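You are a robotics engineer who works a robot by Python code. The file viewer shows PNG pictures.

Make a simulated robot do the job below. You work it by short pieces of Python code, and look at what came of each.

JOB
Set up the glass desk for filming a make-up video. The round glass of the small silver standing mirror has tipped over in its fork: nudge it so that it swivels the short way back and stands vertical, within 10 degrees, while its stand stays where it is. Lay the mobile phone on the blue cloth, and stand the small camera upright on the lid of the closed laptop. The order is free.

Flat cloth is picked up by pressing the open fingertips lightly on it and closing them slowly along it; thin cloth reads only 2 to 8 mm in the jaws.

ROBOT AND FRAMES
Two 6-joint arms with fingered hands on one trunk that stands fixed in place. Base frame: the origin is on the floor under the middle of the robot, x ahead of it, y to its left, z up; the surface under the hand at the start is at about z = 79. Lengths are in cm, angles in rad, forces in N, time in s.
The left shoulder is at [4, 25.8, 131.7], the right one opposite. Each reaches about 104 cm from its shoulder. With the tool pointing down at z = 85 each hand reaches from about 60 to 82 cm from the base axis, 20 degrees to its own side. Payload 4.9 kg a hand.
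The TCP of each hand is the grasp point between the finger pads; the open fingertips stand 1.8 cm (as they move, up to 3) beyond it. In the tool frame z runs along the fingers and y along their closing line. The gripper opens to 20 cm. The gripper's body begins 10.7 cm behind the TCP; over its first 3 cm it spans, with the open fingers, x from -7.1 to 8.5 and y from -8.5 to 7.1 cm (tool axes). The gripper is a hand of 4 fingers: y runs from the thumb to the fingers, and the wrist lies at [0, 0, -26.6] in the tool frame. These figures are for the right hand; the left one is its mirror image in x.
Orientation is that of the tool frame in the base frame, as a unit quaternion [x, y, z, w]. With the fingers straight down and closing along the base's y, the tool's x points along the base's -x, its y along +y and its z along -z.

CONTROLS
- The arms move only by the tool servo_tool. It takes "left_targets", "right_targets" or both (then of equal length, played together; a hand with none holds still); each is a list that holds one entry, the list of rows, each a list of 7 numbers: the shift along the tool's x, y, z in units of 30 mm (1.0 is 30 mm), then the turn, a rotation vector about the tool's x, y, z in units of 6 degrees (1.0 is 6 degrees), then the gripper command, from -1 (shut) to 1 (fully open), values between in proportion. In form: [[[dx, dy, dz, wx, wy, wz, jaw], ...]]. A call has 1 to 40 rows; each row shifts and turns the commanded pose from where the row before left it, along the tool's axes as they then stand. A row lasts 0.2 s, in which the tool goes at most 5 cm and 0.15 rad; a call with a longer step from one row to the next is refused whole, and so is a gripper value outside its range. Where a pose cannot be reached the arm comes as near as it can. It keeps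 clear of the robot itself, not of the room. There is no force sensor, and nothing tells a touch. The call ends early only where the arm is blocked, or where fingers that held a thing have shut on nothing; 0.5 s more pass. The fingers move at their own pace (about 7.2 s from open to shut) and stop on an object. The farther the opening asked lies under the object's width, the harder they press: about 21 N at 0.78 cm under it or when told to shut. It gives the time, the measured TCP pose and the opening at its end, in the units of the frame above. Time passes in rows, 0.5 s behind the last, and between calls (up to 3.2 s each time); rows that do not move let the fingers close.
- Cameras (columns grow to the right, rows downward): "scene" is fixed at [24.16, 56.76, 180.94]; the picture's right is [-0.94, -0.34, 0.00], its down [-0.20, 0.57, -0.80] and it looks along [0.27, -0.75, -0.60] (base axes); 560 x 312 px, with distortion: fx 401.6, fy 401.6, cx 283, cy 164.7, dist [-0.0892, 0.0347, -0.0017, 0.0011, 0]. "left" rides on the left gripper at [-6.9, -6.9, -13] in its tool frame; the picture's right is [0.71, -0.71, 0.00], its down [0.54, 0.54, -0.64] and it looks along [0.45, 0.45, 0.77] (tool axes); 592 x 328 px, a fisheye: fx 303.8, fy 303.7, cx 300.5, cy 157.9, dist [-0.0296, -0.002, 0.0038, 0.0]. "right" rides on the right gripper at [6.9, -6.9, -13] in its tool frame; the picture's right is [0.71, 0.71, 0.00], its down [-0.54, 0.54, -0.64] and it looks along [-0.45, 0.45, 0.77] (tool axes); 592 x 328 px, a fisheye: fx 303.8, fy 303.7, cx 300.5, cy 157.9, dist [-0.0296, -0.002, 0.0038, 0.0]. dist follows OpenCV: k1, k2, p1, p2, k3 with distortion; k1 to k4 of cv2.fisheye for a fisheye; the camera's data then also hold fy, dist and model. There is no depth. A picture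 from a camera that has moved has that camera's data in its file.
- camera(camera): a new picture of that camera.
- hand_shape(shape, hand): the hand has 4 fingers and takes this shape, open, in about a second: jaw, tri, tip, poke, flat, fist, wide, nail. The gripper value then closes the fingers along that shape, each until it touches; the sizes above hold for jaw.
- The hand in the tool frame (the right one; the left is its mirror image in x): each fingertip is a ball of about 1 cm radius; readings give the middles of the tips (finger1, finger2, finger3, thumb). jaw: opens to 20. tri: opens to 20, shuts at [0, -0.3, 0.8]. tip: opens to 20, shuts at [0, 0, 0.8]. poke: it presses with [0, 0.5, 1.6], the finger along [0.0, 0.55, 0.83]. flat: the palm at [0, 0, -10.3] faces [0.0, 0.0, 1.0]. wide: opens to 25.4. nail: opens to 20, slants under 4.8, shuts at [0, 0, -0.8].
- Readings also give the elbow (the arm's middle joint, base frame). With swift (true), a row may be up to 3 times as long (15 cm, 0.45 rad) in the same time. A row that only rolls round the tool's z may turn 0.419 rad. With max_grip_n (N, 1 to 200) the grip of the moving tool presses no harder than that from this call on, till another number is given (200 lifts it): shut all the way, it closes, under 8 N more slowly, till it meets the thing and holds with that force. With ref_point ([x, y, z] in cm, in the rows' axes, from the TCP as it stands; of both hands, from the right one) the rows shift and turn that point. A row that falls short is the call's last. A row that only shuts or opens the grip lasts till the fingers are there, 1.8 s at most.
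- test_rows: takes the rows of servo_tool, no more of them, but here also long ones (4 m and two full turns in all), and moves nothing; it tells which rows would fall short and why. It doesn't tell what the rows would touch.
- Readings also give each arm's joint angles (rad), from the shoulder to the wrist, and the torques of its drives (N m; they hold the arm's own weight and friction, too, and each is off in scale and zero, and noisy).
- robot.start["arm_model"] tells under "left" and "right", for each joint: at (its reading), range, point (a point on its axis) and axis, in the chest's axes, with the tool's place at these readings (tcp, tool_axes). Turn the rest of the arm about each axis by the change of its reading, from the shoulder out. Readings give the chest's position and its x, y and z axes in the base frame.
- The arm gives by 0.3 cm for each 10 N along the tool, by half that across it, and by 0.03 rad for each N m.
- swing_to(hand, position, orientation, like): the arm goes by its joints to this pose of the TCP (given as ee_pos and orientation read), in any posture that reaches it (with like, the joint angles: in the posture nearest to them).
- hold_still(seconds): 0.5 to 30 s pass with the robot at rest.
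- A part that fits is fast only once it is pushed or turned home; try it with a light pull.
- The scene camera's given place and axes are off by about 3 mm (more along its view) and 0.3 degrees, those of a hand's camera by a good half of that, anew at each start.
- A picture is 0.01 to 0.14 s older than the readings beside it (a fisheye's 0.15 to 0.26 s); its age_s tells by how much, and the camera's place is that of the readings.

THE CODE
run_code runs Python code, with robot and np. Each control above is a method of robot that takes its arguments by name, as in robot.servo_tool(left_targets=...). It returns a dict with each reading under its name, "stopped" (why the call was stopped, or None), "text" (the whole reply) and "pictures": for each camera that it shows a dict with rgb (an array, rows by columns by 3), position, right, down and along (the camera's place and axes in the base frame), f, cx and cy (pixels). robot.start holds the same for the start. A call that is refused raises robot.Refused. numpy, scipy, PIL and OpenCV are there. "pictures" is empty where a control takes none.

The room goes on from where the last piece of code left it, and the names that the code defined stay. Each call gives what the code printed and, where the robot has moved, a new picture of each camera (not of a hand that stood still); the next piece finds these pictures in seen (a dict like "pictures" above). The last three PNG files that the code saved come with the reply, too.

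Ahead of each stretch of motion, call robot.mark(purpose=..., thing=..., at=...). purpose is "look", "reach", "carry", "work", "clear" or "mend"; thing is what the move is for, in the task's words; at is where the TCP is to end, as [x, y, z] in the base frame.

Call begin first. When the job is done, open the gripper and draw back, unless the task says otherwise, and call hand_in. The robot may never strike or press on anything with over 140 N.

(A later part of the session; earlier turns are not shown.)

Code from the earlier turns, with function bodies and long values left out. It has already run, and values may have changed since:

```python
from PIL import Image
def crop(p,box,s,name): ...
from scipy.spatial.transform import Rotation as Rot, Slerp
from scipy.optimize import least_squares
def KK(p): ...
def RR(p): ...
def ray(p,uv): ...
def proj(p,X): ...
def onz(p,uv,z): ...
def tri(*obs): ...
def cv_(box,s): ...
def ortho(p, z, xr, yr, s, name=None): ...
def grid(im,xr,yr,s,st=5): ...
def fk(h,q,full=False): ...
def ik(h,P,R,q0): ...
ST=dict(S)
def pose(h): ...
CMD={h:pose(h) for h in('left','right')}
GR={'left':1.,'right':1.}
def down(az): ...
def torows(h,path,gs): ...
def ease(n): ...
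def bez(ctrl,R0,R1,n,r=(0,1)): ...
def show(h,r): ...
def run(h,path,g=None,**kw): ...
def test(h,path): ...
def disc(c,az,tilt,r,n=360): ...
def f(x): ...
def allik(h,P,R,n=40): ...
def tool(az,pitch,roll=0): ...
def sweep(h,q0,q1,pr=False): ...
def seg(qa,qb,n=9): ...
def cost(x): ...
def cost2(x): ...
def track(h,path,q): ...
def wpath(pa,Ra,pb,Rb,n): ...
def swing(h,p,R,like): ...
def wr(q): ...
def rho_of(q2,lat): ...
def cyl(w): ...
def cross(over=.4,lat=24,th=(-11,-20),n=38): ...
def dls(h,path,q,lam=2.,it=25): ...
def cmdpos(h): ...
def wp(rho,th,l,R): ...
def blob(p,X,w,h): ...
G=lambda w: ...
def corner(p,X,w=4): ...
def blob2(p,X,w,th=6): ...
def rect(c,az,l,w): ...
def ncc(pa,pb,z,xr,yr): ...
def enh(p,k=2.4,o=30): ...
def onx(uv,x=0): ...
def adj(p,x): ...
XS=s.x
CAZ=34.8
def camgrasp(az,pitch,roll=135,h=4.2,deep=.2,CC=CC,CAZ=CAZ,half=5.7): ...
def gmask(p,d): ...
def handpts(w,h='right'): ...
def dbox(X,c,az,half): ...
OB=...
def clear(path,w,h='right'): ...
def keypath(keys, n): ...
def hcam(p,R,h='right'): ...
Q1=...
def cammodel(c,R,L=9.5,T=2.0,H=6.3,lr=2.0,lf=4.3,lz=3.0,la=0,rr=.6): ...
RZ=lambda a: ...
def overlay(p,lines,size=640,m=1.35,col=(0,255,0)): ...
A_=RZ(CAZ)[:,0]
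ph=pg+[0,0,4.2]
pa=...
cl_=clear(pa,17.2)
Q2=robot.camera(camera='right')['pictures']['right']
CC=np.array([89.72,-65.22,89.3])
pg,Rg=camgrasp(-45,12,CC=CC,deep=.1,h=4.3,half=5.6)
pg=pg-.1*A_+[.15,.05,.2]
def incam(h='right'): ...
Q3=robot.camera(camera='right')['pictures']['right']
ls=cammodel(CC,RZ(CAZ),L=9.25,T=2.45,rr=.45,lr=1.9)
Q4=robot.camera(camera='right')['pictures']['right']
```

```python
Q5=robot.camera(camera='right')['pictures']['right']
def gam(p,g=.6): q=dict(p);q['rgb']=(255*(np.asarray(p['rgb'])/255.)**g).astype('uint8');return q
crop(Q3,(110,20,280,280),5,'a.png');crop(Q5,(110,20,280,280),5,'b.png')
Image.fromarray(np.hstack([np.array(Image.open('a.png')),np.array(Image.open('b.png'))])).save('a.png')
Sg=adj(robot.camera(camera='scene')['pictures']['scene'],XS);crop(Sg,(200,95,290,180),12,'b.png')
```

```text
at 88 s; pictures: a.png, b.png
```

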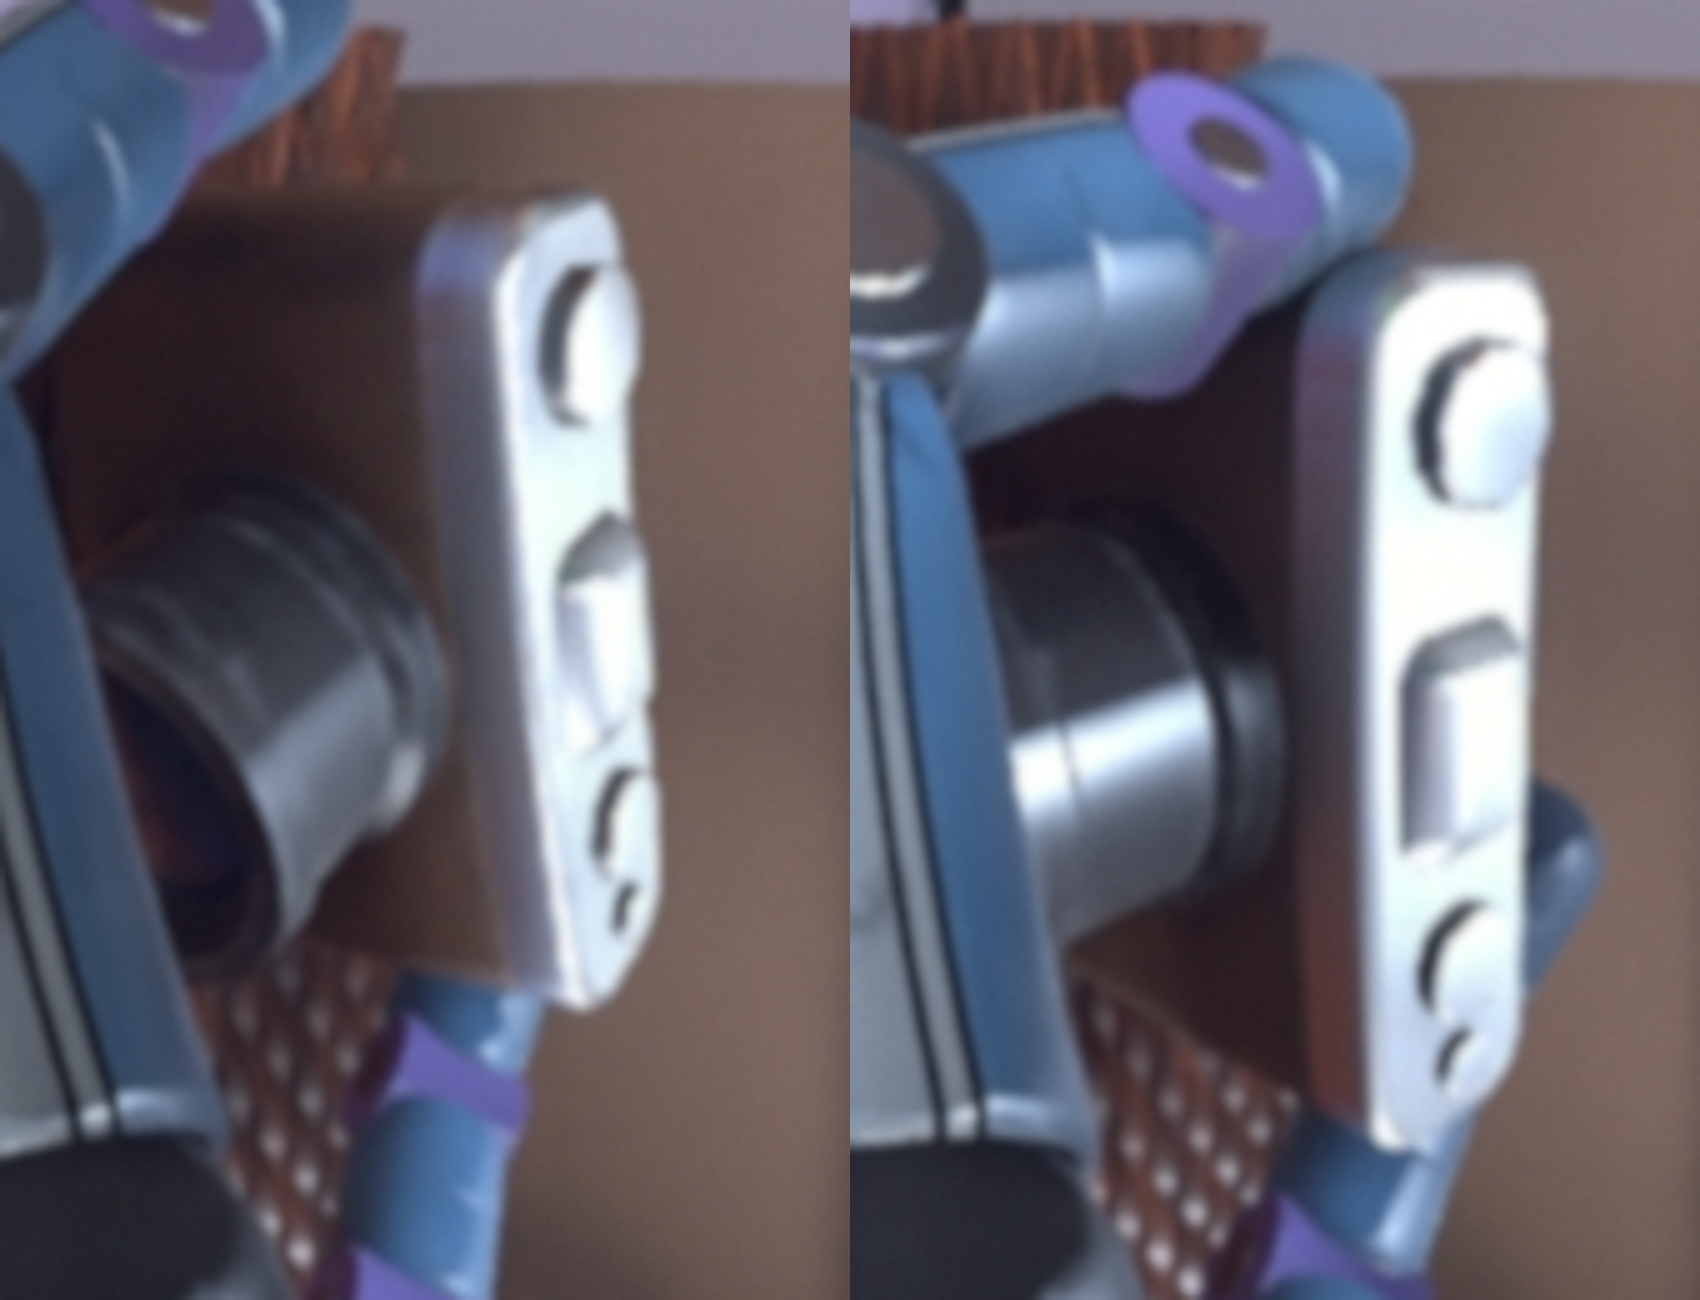

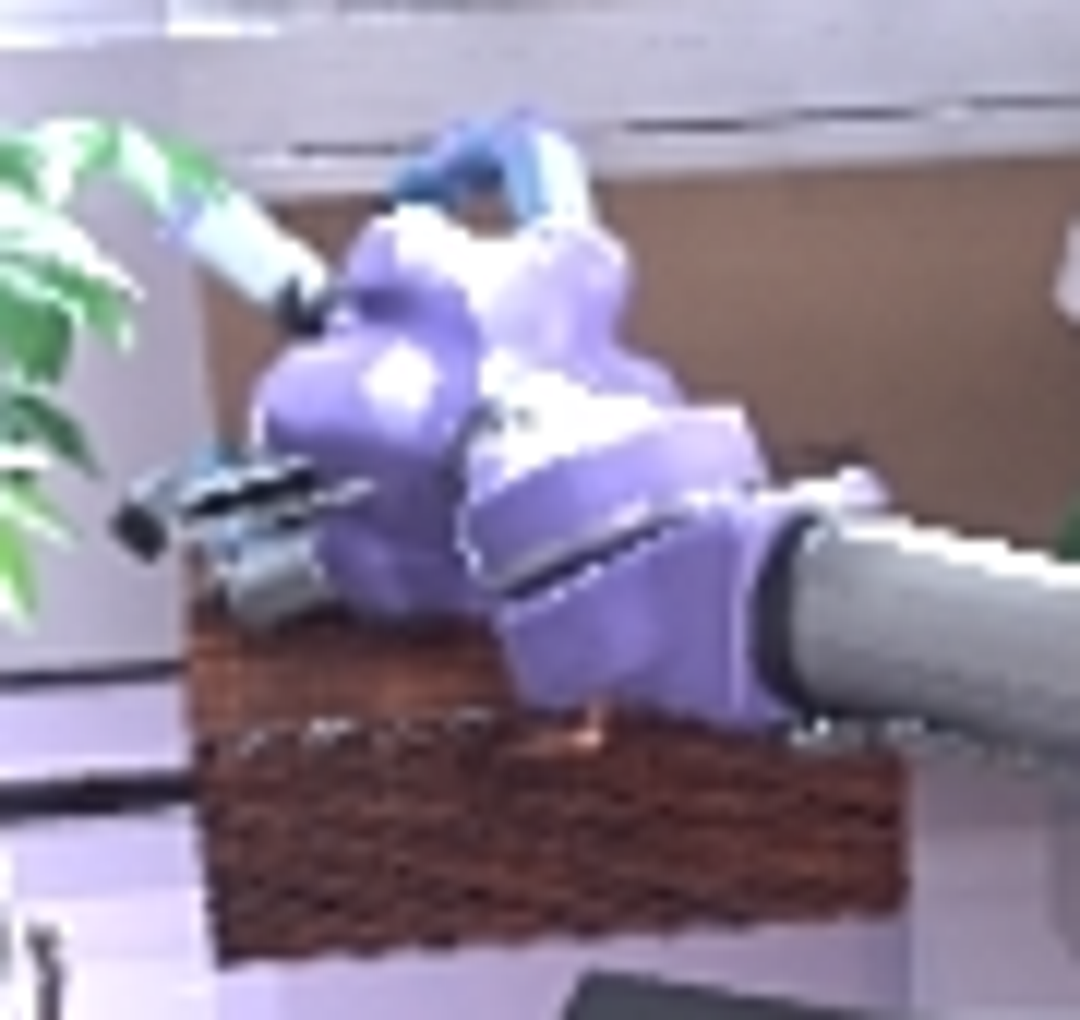

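```python
c5=cv_((110,20),5);c2=cv_((60,0),5)
F={'big':((520,408),(603,343),(647,425)),'mid':((592,860),(635,828),(623,965)),'btn':((608,946),(640,910),(620,1063)),'hf':((520,625),(592,578),(592,673)),'hn':((545,765),(612,725),(598,842)),'nf':((548,1030),(575,1000),(540,1140)),'ff':((418,335),(505,265),(545,295)),'fb':((535,285),(603,205),(678,275))}
Rc0=RZ(CAZ);ZM={'big':6.55,'mid':6.5,'btn':6.45,'hf':6.65,'hn':6.65,'nf':6.15,'ff':6.15,'fb':6.15};MP={}
for k,(u2,u3,u5) in F.items():
    X,e=tri((Q2,c2(*u2)),(Q3,c5(*u3)));MP[k]=(onz(Q3,c5(*u3),CC[2]+ZM[k])-CC)@Rc0;print(k,(X-CC)@Rc0,MP[k],e[0])
def onf(p,uv,f):
    o=(p['position']-CC)@Rc0;d=ray(p,uv)@Rc0;return o+d*(f-o[1])/d[1]
edge=[onf(Q3,c5(*u),1.2) for u in[(310,938),(500,980)]];ring=np.array([onf(Q3,c5(*u),1.38) for u in[(200,478),(280,470),(350,510),(410,580),(445,680),(432,760),(385,832)]]);band=[onf(Q3,c5(*u),1.38) for u in[(418,300),(450,650),(492,930)]]
print(edge,ring,band)
s=least_squares(lambda x:np.hypot(ring[:,0]-x[0],ring[:,2]-x[1])-x[2],[0,3,2]);RG=s.x;print(RG)
ea=np.mean(edge,0)[0];bz=np.mean(band,0)[2]
def curve_d(p,X,uv):
    P=proj(p,X);out=[]
    for u in uv:
        i=min(np.argmin(np.linalg.norm((P[1:]+P[:-1])/2-u,axis=1)),len(P)-2);t=P[i+1]-P[i];t/=np.linalg.norm(t);d=u-P[i];out.append(t[0]*d[1]-t[1]*d[0])
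    return np.array(out)
uu=np.linspace(0,2*np.pi,120);RING=np.c_[RG[0]+RG[2]*np.cos(uu),np.full(120,1.38),RG[1]+RG[2]*np.sin(uu)];EDGE=np.linspace([ea,1.2,0],[ea,1.2,6],20);BAND=np.linspace([-4.5,1.38,bz],[4.5,1.38,bz],20)
def fitcam(p,pts,e,rg,bd,c0,R0):
    def f(x):
        R=Rot.from_rotvec(x[3:]).as_matrix()@R0;c=c0+x[:3];T=lambda X:c+np.array(X)@R.T
        return np.r_[(proj(p,T([MP[k] for k in pts]))-np.array(list(pts.values()))).ravel(),2*curve_d(p,T(EDGE),e),curve_d(p,T(RING),rg),curve_d(p,T(BAND),bd)]
    s=least_squares(f,np.zeros(6));R=Rot.from_rotvec(s.x[3:]).as_matrix()@R0;print('rms',np.sqrt(np.mean(s.fun**2)),'c',c0+s.x[:3],'ZYX',Rot.from_matrix(R).as_euler('ZYX',degrees=True));return c0+s.x[:3],R
cH,RH=fitcam(Q5,{k:c5(*v[2]) for k,v in F.items()},[c5(225,965),c5(450,1100)],[c5(*u) for u in[(200,497),(290,505),(370,570),(420,660),(436,760),(405,860)]],[c5(*u) for u in[(450,350),(443,700),(455,1050)]],CC,Rc0)
def cm(c,R): return cammodel(c+R@[0,.15,0],R,L=9.2,T=2.45,rr=.45,lr=1.9,H=6.2,lf=4.15)
ls=cm(cH,RH);print([l[:,2].min() for l in ls[:4]]);Image.fromarray(overlay(gam(Q5),ls,1100,1.6)).save('b.png')
p,R=pose('right');print((p+np.array(ST['right_fingertips'])@R.T-cH)@RH)
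```

```text
big [ 3.09 -0.63  6.28] [ 3.25 -0.04  6.55] [-0.09  0.61]
mid [-2.87 -0.73  6.21] [-2.41 -0.08  6.5 ] [-0.14  0.62]
btn [-4.29 -0.88  6.08] [-3.62 -0.1   6.45] [-0.01  0.03]
hf [ 0.66 -0.18  6.21] [1.12 0.74 6.65] [-0.07  0.4 ]
hn [-1.    0.04  6.39] [-0.65  0.57  6.65] [-0.01  0.02]
nf [-5.09  0.14  5.52] [-3.97  1.27  6.15] [ 0.01 -0.06]
ff [4.18 0.43 5.8 ] [4.3  1.1  6.15] [-0.16  1.2 ]
fb [ 4.26 -1.76  5.81] [ 4.39 -1.01  6.15] [-0.05  0.47]
[array([-4.05,  1.2 ,  2.44]), array([-3.98,  1.2 ,  5.15])] [[ 2.07  1.38  2.44]
 [ 2.24  1.38  3.54]
 [ 1.88  1.38  4.35]
 [ 1.19  1.38  4.96]
 [ 0.11  1.38  5.21]
 [-0.89  1.38  4.89]
 [-1.98  1.38  4.09]] [array([4.03, 1.38, 5.38]), array([0.47, 1.38, 5.32]), array([-3.06,  1.38,  5.29])]
[0.05 3.05 2.19]
rms 1.2558523902911778 c [ 89.57 -65.23  90.22] ZYX [ 25.62  -2.68 -13.7 ]
[np.float64(89.70595322400388), np.float64(95.72307403953184), np.float64(90.96511599514638), np.float64(90.27327427511189)]
[[ 4.45 -4.18 10.66]
 [-1.35 -6.34 10.46]
 [-3.47 -3.97  4.34]
 [ 5.33 -0.54  3.52]]
at 88 s; pictures: b.png
```

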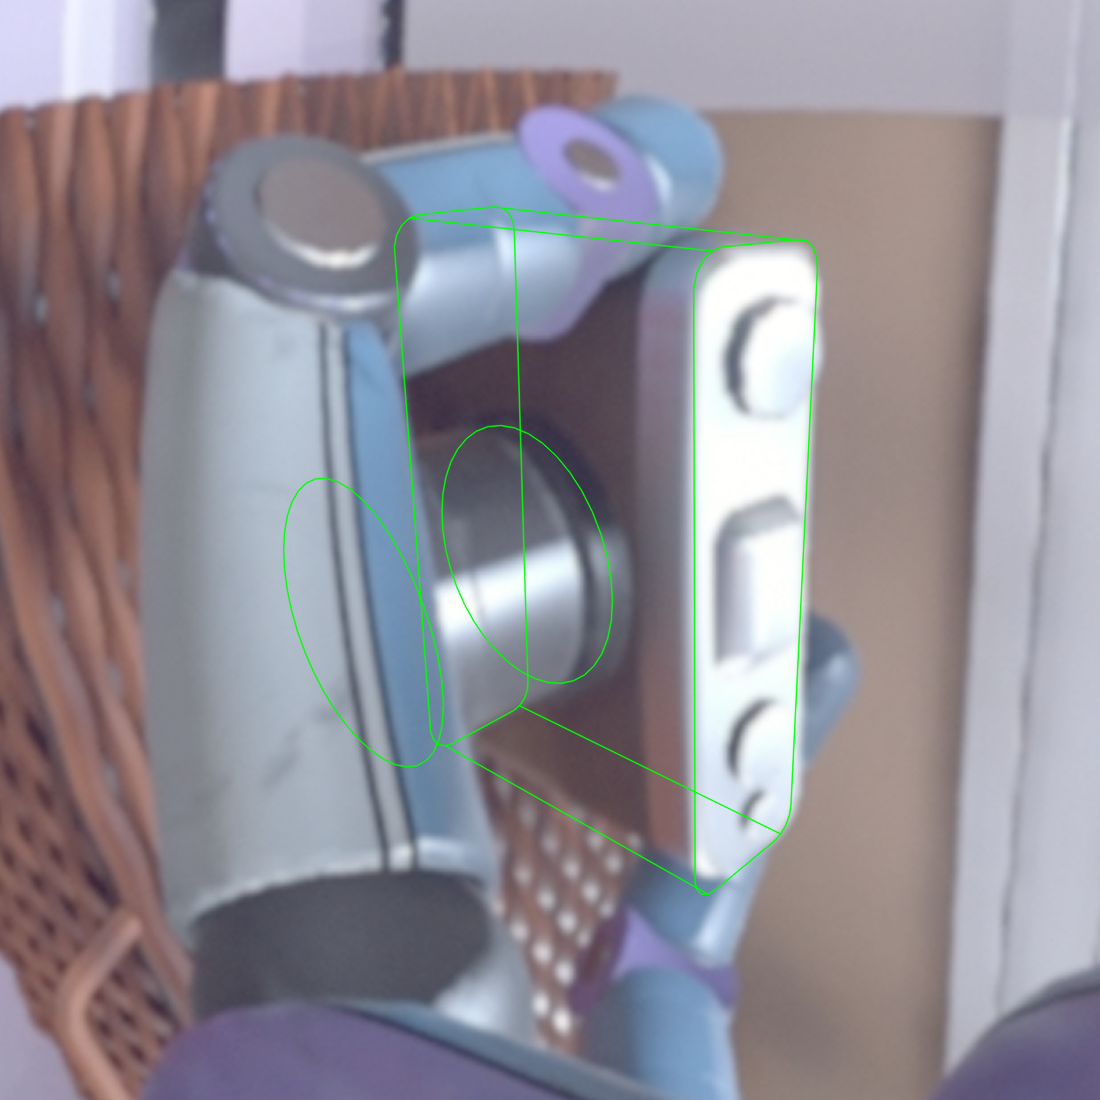

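```python
pm,Rm=pose('right');REL=(Rm.T@(cH-pm),Rm.T@RH)
def handfor(c,Rcam): R=Rcam@REL[1].T;return c-R@REL[0],R
pp,Rpl=handfor(np.array([66.8,-45.5,83.2]),RZ(38));print(pp,Rpl[:,2])
c0=CMD['right'][0]+CMD['right'][1]@REL[0]
cpath=bez([c0,c0+[-2,1,4.5],[76,-60,94.5],[66.8,-47,93],[66.8,-45.5,83.2]],CMD['right'][1]@REL[1],RZ(38),36,(0.03,.85))
CARRY=[handfor(*k) for k in cpath];OB.pop('cam')
print(clear(CARRY,11),min(dbox(np.concatenate(cm(*k)),*OB['box']).min() for k in cpath[5:]));print(dls('right',CARRY,ST['right_joint angles'])[::5]);t=test('right',CARRY)
if 'every row' in t['text']:
    robot.mark(purpose='carry',thing='small camera',at=[float(v) for v in pp-[0,0,2]])
    r=run('right',bez([CMD['right'][0],CARRY[3][0],CARRY[6][0]],CMD['right'][1],CARRY[6][1],7))
    Q6=robot.camera(camera='right')['pictures']['right'];p,R=pose('right');Image.fromarray(overlay(gam(Q6),cm(p+R@REL[0],R@REL[1]),1000,1.6)).save('b.png')
```

```text
[ 69.78 -47.67  91.24] [ 0.77 -0.47 -0.44]
{'box': 3.9, 'lap': 4.4, 'spray': 9.9, 'succ': 23.3, 'mirror': 10.5, 'desk': 6.0, 'leaf': 3.0} 2.7065007143595636
[[  0.97   0.3    0.     0.42  -1.1   -0.59   2.45   0.    90.77 -66.22  99.29]
 [  0.82   0.32   0.     0.73  -0.76  -0.67   2.17   0.    89.15 -65.5  100.97]
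 [  0.6    0.36   0.     1.15  -0.37  -0.86   1.94   0.    84.43 -62.96 102.18]
 [  0.42   0.4    0.     1.44  -0.15  -1.02   1.88   0.    79.46 -59.33 101.83]
 [  0.28   0.41   0.     1.64  -0.03  -1.13   1.88   0.    75.08 -55.18 100.33]
 [  0.16   0.38   0.     1.76   0.02  -1.17   1.88   0.    71.58 -50.89  97.29]
 [  0.09   0.3    0.     1.77  -0.07  -1.11   1.88   0.    69.9  -48.11  93.02]
 [  0.08   0.28   0.     1.74  -0.12  -1.07   1.88   0.    69.78 -47.67  91.24]]
every row is in reach
right fingertips at the last pose, as now bent (base frame): [[72.8, -46.2, 93.7], [69.5, -51.4, 93.5], [66.4, -50.8, 87.3], [71.3, -42.7, 86.5]]
stopped None t 89.7
  ee_pos [88.32, -65.32, 101.17]
  orientation [0.783, 0.005, 0.442, 0.438]
  grip_width 10.33
  fingertips [[4.35, -0.08, 0.46], [0.04, 4.22, 0.52], [-5.77, 0.32, 0.73], [0.01, -6.96, 0.8]]
  joint angles [0.771, 0.325, 0.0, 0.815, -0.684, -0.71, 2.117]
  joint torques [30.68, 9.4, -0.95, 13.83, -1.2, 0.72, 0.05]
  elbow [30.99, -37.56, 108.46]
  err [-0.09 -0.16 -0.17] [-0.25 -0.01 -0.44]
at 90 s; pictures: scene, right, b.png
```

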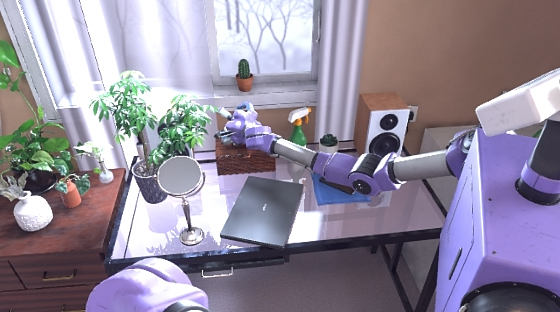

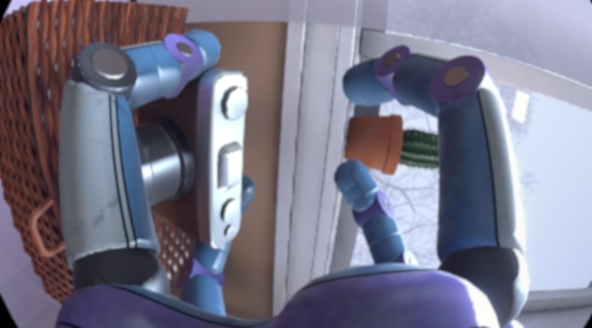

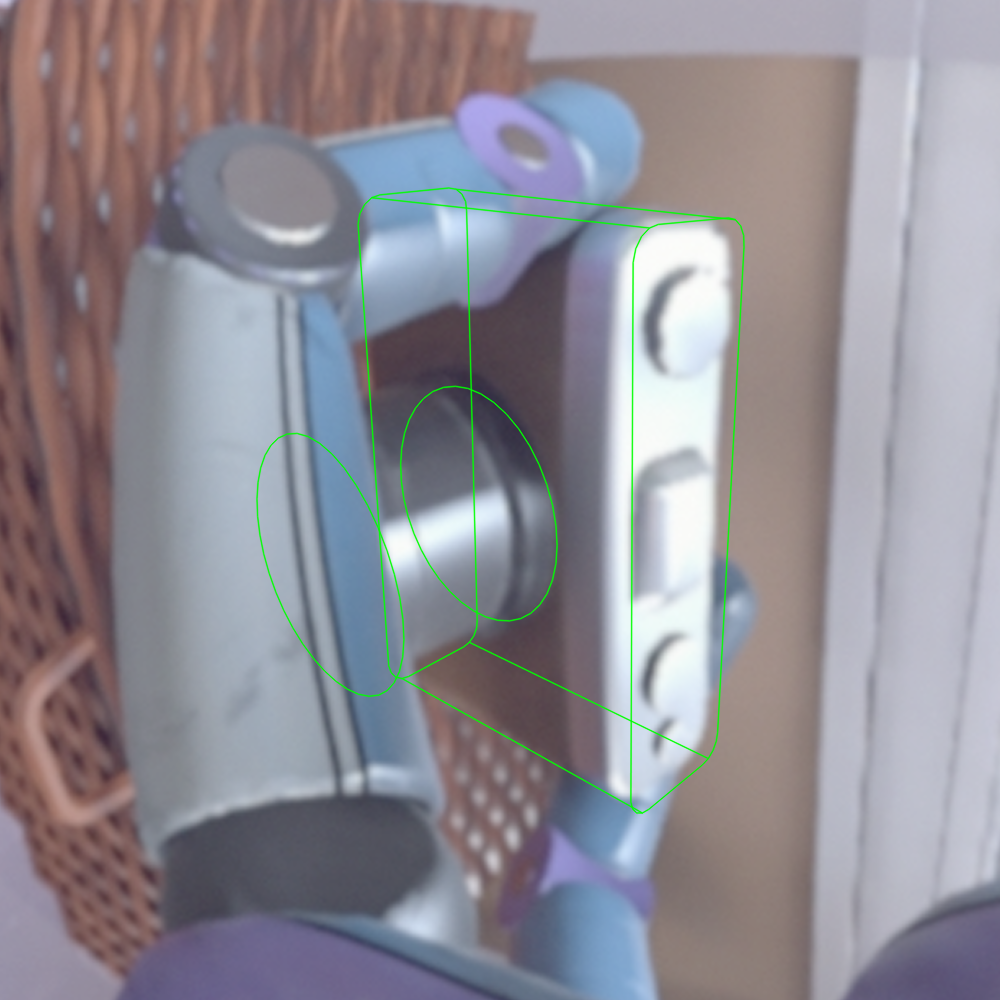

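```python
c0=CMD['right'][0]+CMD['right'][1]@REL[0]
cpath=bez([c0,[78,-59.5,94.5],[66.8,-47,93.5],[66.8,-45.5,83.7]],CMD['right'][1]@REL[1],RZ(38),24,(0,.85))
CARRY=[handfor(*k) for k in cpath];cl_=clear(CARRY,11);bx=min(dbox(np.concatenate(cm(*k)),*OB['box']).min() for k in cpath);print(cl_,bx);assert bx>2 and min(cl_.values())>2
r=run('right',CARRY)
Q7=robot.camera(camera='right')['pictures']['right'];p,R=pose('right');ls=cm(p+R@REL[0],R@REL[1])
S7=adj(robot.camera(camera='scene')['pictures']['scene'],XS)
crop(gam(Q7,.7),(110,20,280,280),5,'a.png');Image.fromarray(np.hstack([overlay(gam(Q7),ls,800,1.6),overlay(S7,ls,800,3)])).save('b.png')
```

```text
{'box': 6.1, 'lap': 4.9, 'spray': 10.0, 'succ': 23.6, 'mirror': 10.1, 'desk': 6.5, 'leaf': 3.0} 3.1388694642910906
stopped None t 94.8
  ee_pos [69.73, -47.57, 91.42]
  orientation [0.846, 0.08, 0.42, 0.318]
  grip_width 10.34
  fingertips [[4.35, -0.08, 0.46], [0.04, 4.22, 0.52], [-5.77, 0.32, 0.73], [0.01, -6.96, 0.8]]
  joint angles [0.08, 0.284, 0.0, 1.756, -0.105, -1.087, 1.88]
  joint torques [17.59, 7.08, -0.98, 13.71, -1.21, 0.98, -0.07]
  elbow [10.23, -36.26, 96.28]
  err [-0.05  0.1  -0.32] [ 0.19  0.23 -0.2 ]
at 95 s; pictures: scene, right, a.png, b.png
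```

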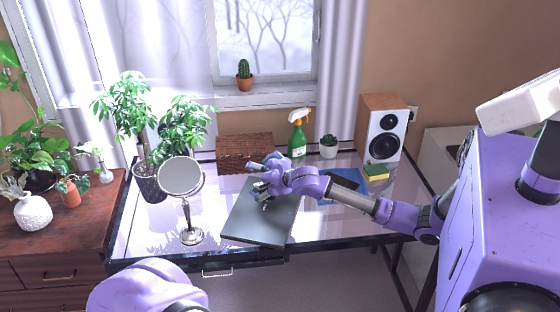

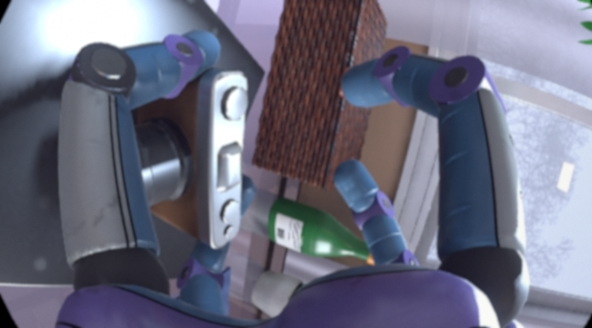

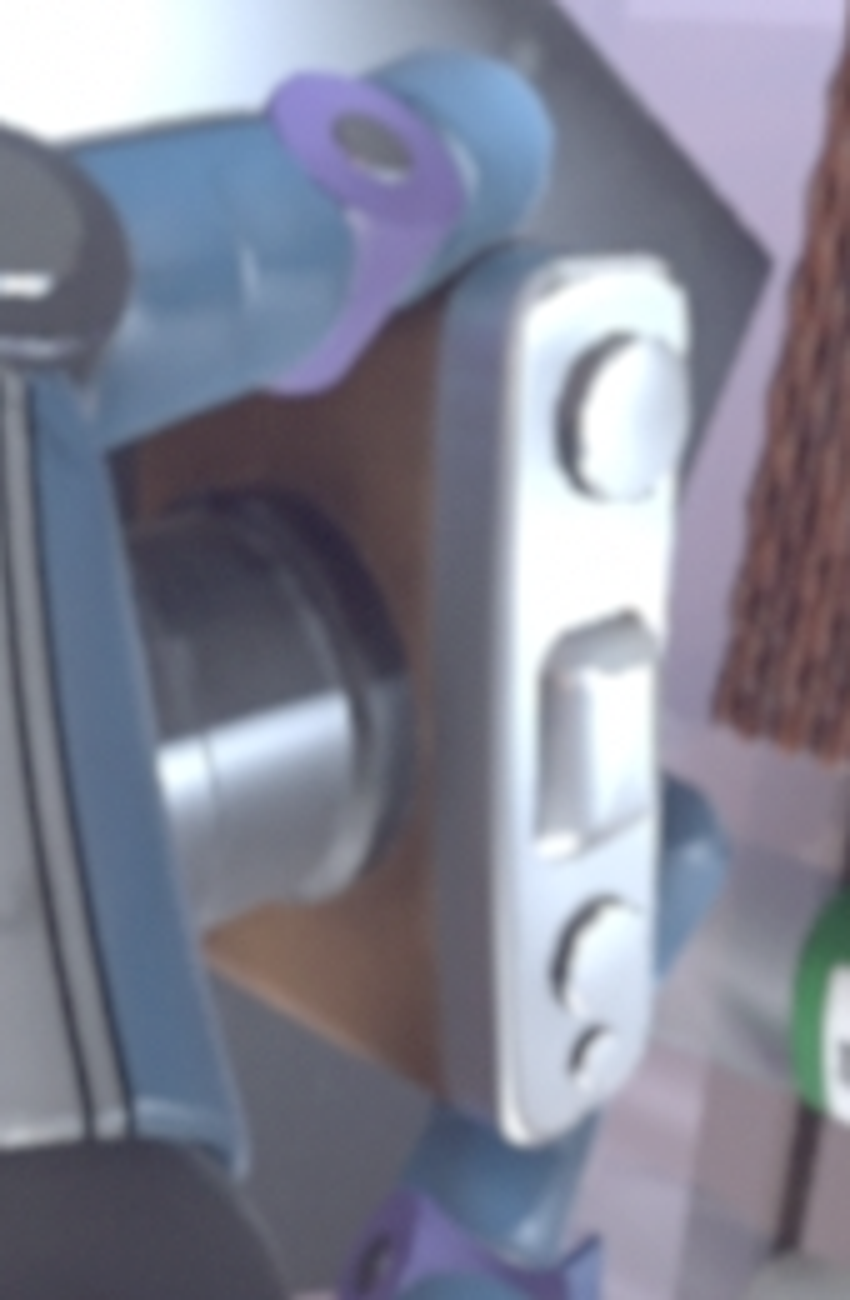

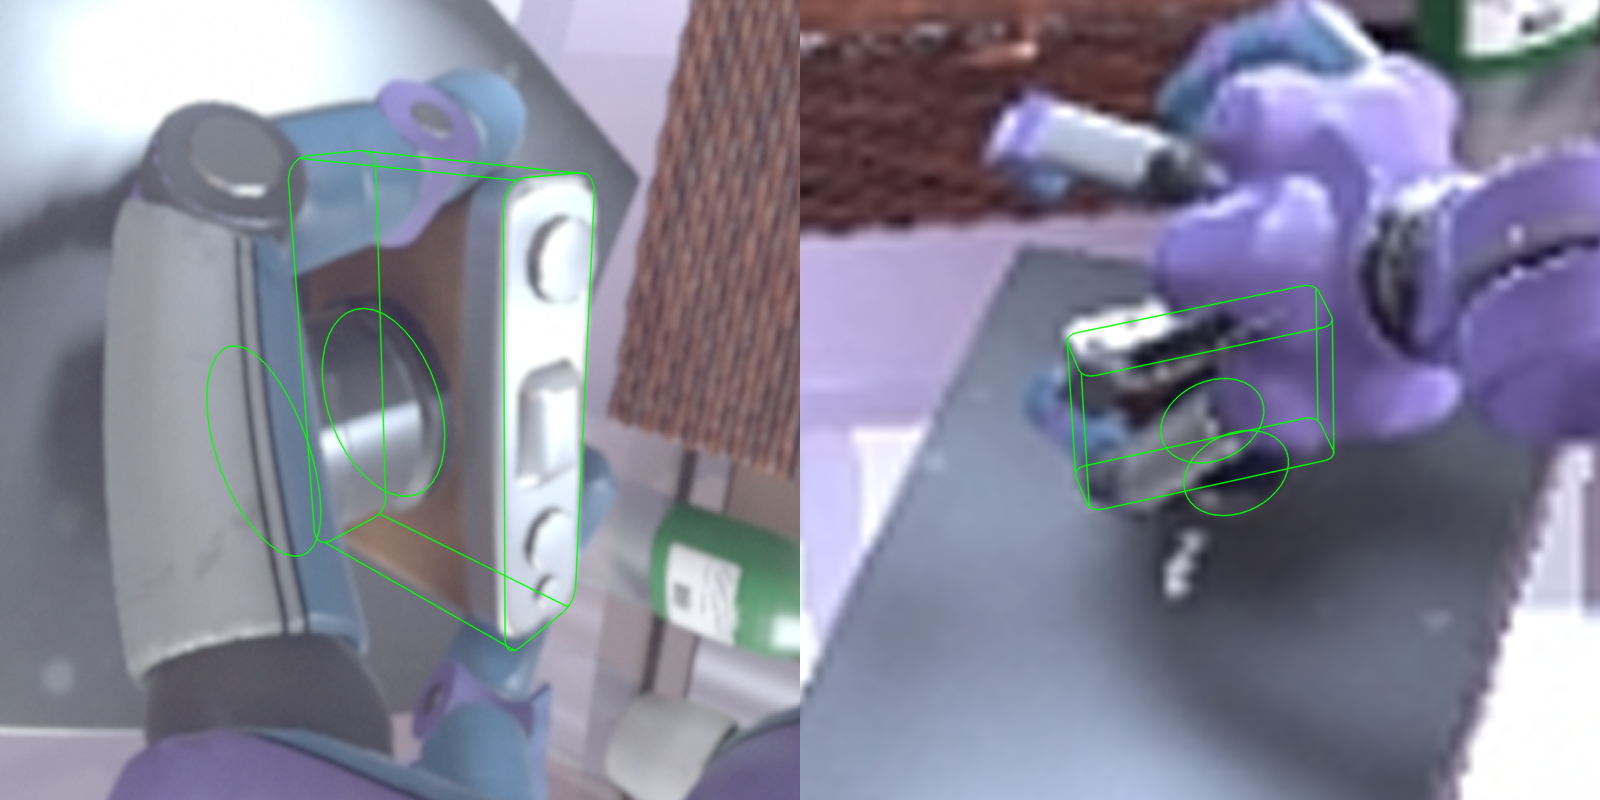

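```python
p,R=pose('right')
pts7=dict(big=(632,415),mid=(608,960),btn=(603,1062),hf=(580,668),hn=(585,838),nf=(522,1136),ff=(530,288),fb=(665,268))
cH,RH=fitcam(Q7,{k:c5(*v) for k,v in pts7.items()},[c5(212,965),c5(438,1100)],[c5(*u) for u in[(190,493),(280,500),(355,560),(405,660),(417,755),(385,855)]],[c5(*u) for u in[(437,350),(430,700),(440,1050)]],p+R@REL[0],R@REL[1])
REL=(R.T@(cH-p),R.T@RH)
pp,Rpl=handfor(np.array([66.8,-45.5,81.65]),RZ(38)@Rot.from_euler('x',1,degrees=True).as_matrix());print(pp)
r=run('right',bez([CMD['right'][0],pp],CMD['right'][1],Rpl,7))
Q8=robot.camera(camera='right')['pictures']['right'];crop(gam(Q8,.7),(110,20,280,280),5,'a.png')
```

```text
rms 1.1993120704127753 c [ 66.68 -45.32  83.34] ZYX [37.35  0.    0.8 ]
[ 69.89 -47.74  89.71]
stopped None t 96.6
  ee_pos [69.71, -47.69, 89.76]
  orientation [0.847, 0.082, 0.423, 0.311]
  grip_width 10.31
  fingertips [[4.37, -0.04, 0.58], [-0.04, 4.35, 0.66], [-5.77, 0.32, 0.73], [0.01, -6.96, 0.8]]
  joint angles [0.073, 0.286, 0.0, 1.721, -0.119, -1.035, 1.883]
  joint torques [13.89, 7.12, -1.35, 11.44, -0.53, 0.45, -0.16]
  elbow [10.2, -36.13, 96.14]
  err [-0.18  0.05  0.05] [ 0.49 -0.22 -0.02]
at 97 s; pictures: scene, right, a.png
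```

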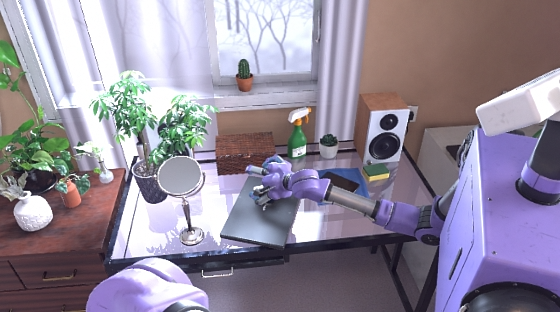

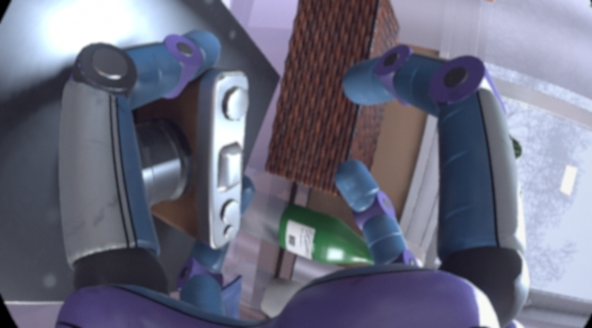

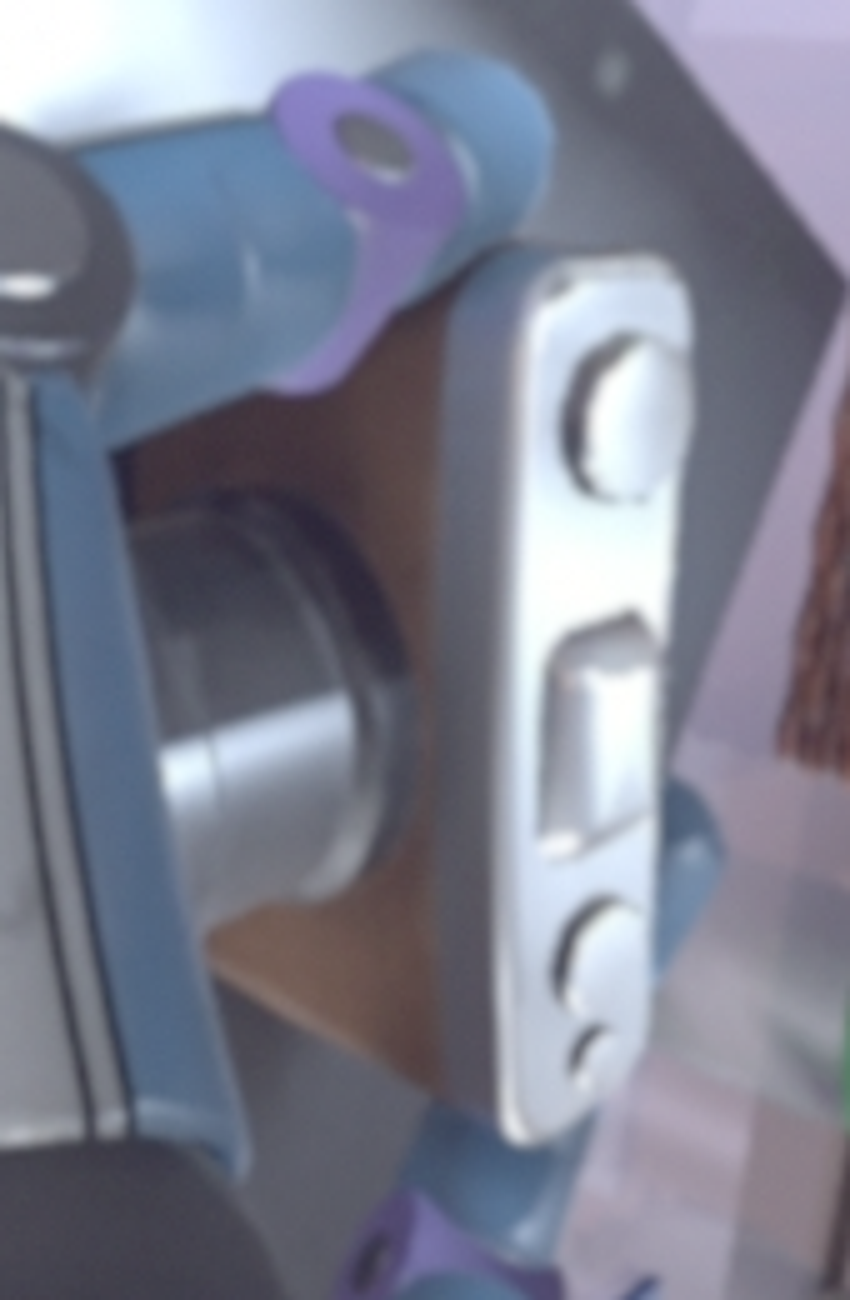

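```python
robot.mark(purpose='clear',thing='small camera',at=[60,-41,98])
fw=-RZ(38)[:,1];p=CMD['right'][0].copy()
pa=[(p+fw*.3*t+[0,0,.3*t],Rpl) for t in np.linspace(.1,1,10)]+[(p+fw*.3+[0,0,.3+.7*t]-RZ(38)[:,0]*.4*t,Rpl) for t in np.linspace(.2,1,5)]
r=run('right',pa,[G(w) for w in np.linspace(10.55,18.4,15)])
Q9=robot.camera(camera='right')['pictures']['right'];crop(gam(Q9,.7),(110,20,280,280),5,'a.png')
```

```text
stopped None t 101.6
  ee_pos [69.61, -48.18, 90.56]
  orientation [0.847, 0.082, 0.422, 0.313]
  grip_width 18.34
  fingertips [[10.15, -0.03, 0.77], [0.05, 10.11, 0.85], [-10.25, -0.03, 0.87], [0.01, -10.22, 0.85]]
  joint angles [0.072, 0.304, 0.0, 1.738, -0.093, -1.058, 1.883]
  joint torques [15.86, 8.03, -1.33, 12.55, -0.79, 0.82, -0.02]
  elbow [9.78, -37.09, 96.65]
  err [-0.15  0.04 -0.15] [ 0.29 -0.14 -0.15]
at 102 s; pictures: scene, right, a.png
```

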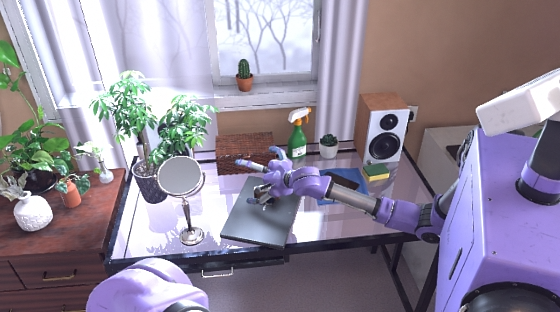

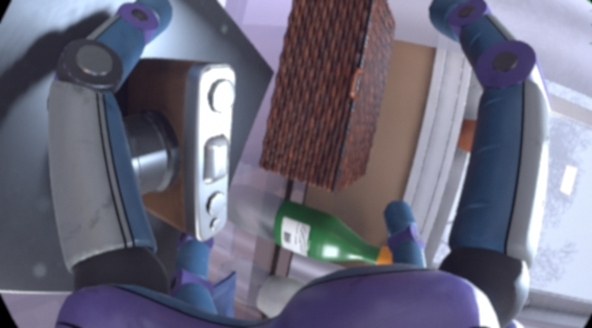

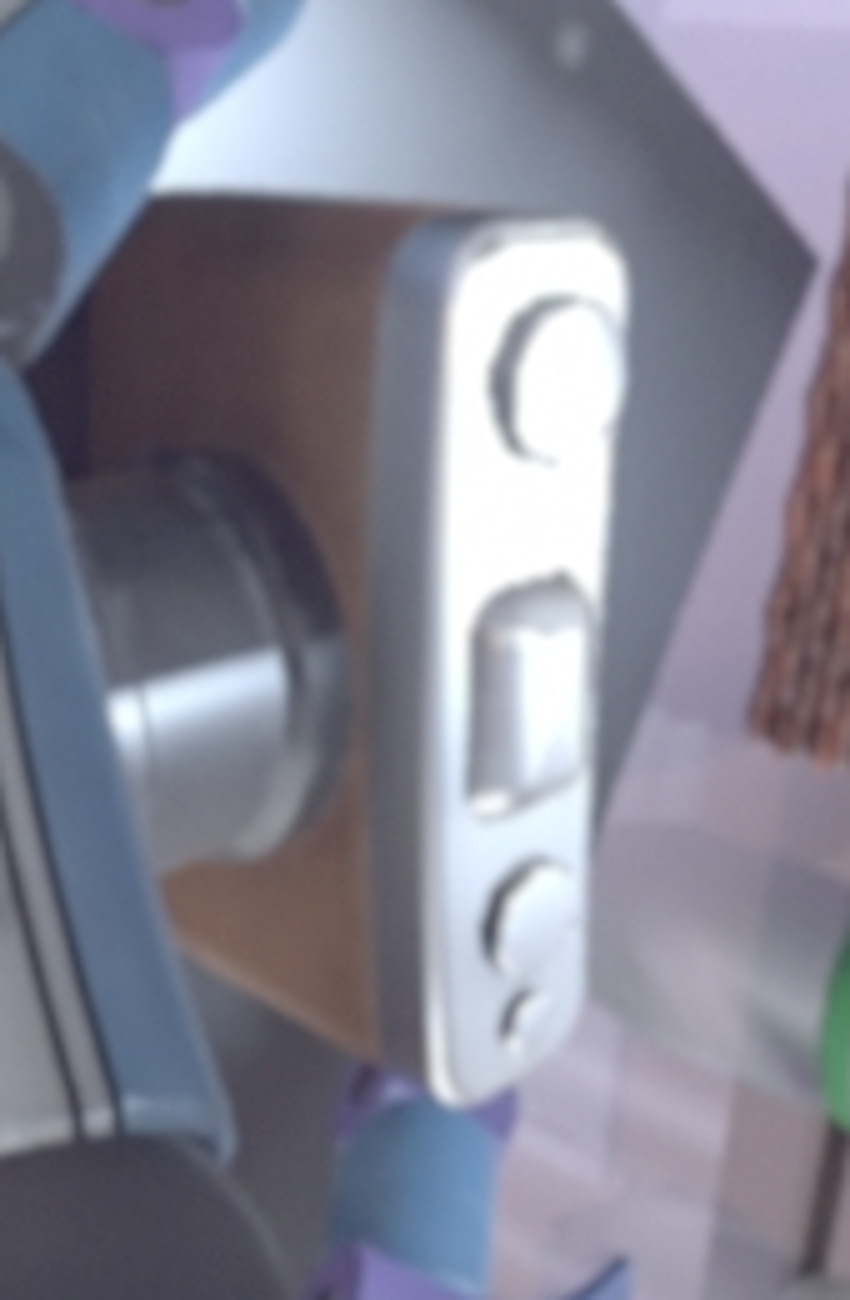

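```python
pts9=dict(big=(567,378),mid=(537,918),btn=(535,1023),hf=(512,630),hn=(516,798),nf=(450,1098),ff=(465,252),fb=(605,232))
cF,RF=fitcam(Q9,{k:c5(*v) for k,v in pts9.items()},[c5(180,945),c5(375,1062)],[c5(*u) for u in[(150,450),(215,455),(285,520),(332,615),(346,710),(315,810)]],[c5(*u) for u in[(380,320),(362,680),(372,1020)]],np.array([66.8,-45.5,81.6]),RZ(38))
OB['cam']=(cF+[0,0,3.2],Rot.from_matrix(RF).as_euler('ZYX',degrees=True)[0],[4.55,1.2,3.3])
p=CMD['right'][0];z=Rpl[:,2];R1=tool(-20,24,140)
pa=bez([p,p-6*z+[0,0,3],p-7*z+[0,0,6],[64.5,-40,102]],Rpl,R1,12,(.45,1))
print([clear([k],18.4)['cam'] for k in pa],clear(pa,18.4));t=test('right',pa)
if abs(RF[2,2])>.995 and clear(pa,18.4)['cam']>.2 and 'every row' in t['text']:
    r=run('right',pa)
    r=robot.hand_shape(shape='poke',hand='right');ST.update(r);GR['right']=1;show('right',r)
    crop(robot.camera(camera='scene')['pictures']['scene'],(140,110,400,260),6,'a.png')
```

```text
rms 1.259013033748919 c [ 66.73 -45.12  81.78] ZYX [37.81 -1.76  3.1 ]
[0.6, 0.6, 0.7, 1.3, 2.2, 2.9, 3.5, 4.1, 4.7, 5.3, 5.7, 5.8] {'box': 10.7, 'lap': 1.6, 'spray': 14.8, 'succ': 25.1, 'mirror': 10.1, 'desk': 3.2, 'cam': 0.6, 'leaf': 11.2}
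every row is in reach
right fingertips at the last pose, as now bent (base frame): [[70.3, -35.2, 108.7], [64.9, -48.5, 107.5], [59.8, -45.3, 94.4], [65.3, -32.0, 95.5]]
stopped None t 104.5
  ee_pos [64.35, -39.83, 101.98]
  orientation [0.826, 0.146, 0.472, 0.274]
  grip_width 18.36
  fingertips [[10.15, -0.03, 0.77], [0.05, 10.11, 0.85], [-10.25, -0.03, 0.87], [0.01, -10.22, 0.85]]
  joint angles [-0.044, 0.319, 0.0, 2.15, 0.136, -1.251, 1.766]
  joint torques [12.21, 6.75, -1.16, 11.48, -0.67, 1.09, 0.01]
  elbow [5.82, -37.29, 96.17]
  err [-0.15  0.17 -0.02] [-0.17 -0.04 -0.05]
stopped None t 106.1
  ee_pos [64.35, -39.84, 101.97]
  orientation [0.826, 0.146, 0.472, 0.274]
  grip_width 0.0
  fingertips [[3.06, 0.01, -3.71], [0.08, 3.22, -3.75], [-3.3, -0.01, -3.81], [0.04, 0.57, 0.5]]
  joint angles [-0.044, 0.321, 0.0, 2.15, 0.136, -1.25, 1.766]
  joint torques [12.88, 5.63, -1.33, 11.62, -0.61, 1.03, -0.04]
  elbow [5.71, -37.83, 96.13]
at 106 s; pictures: scene, right, a.png
```

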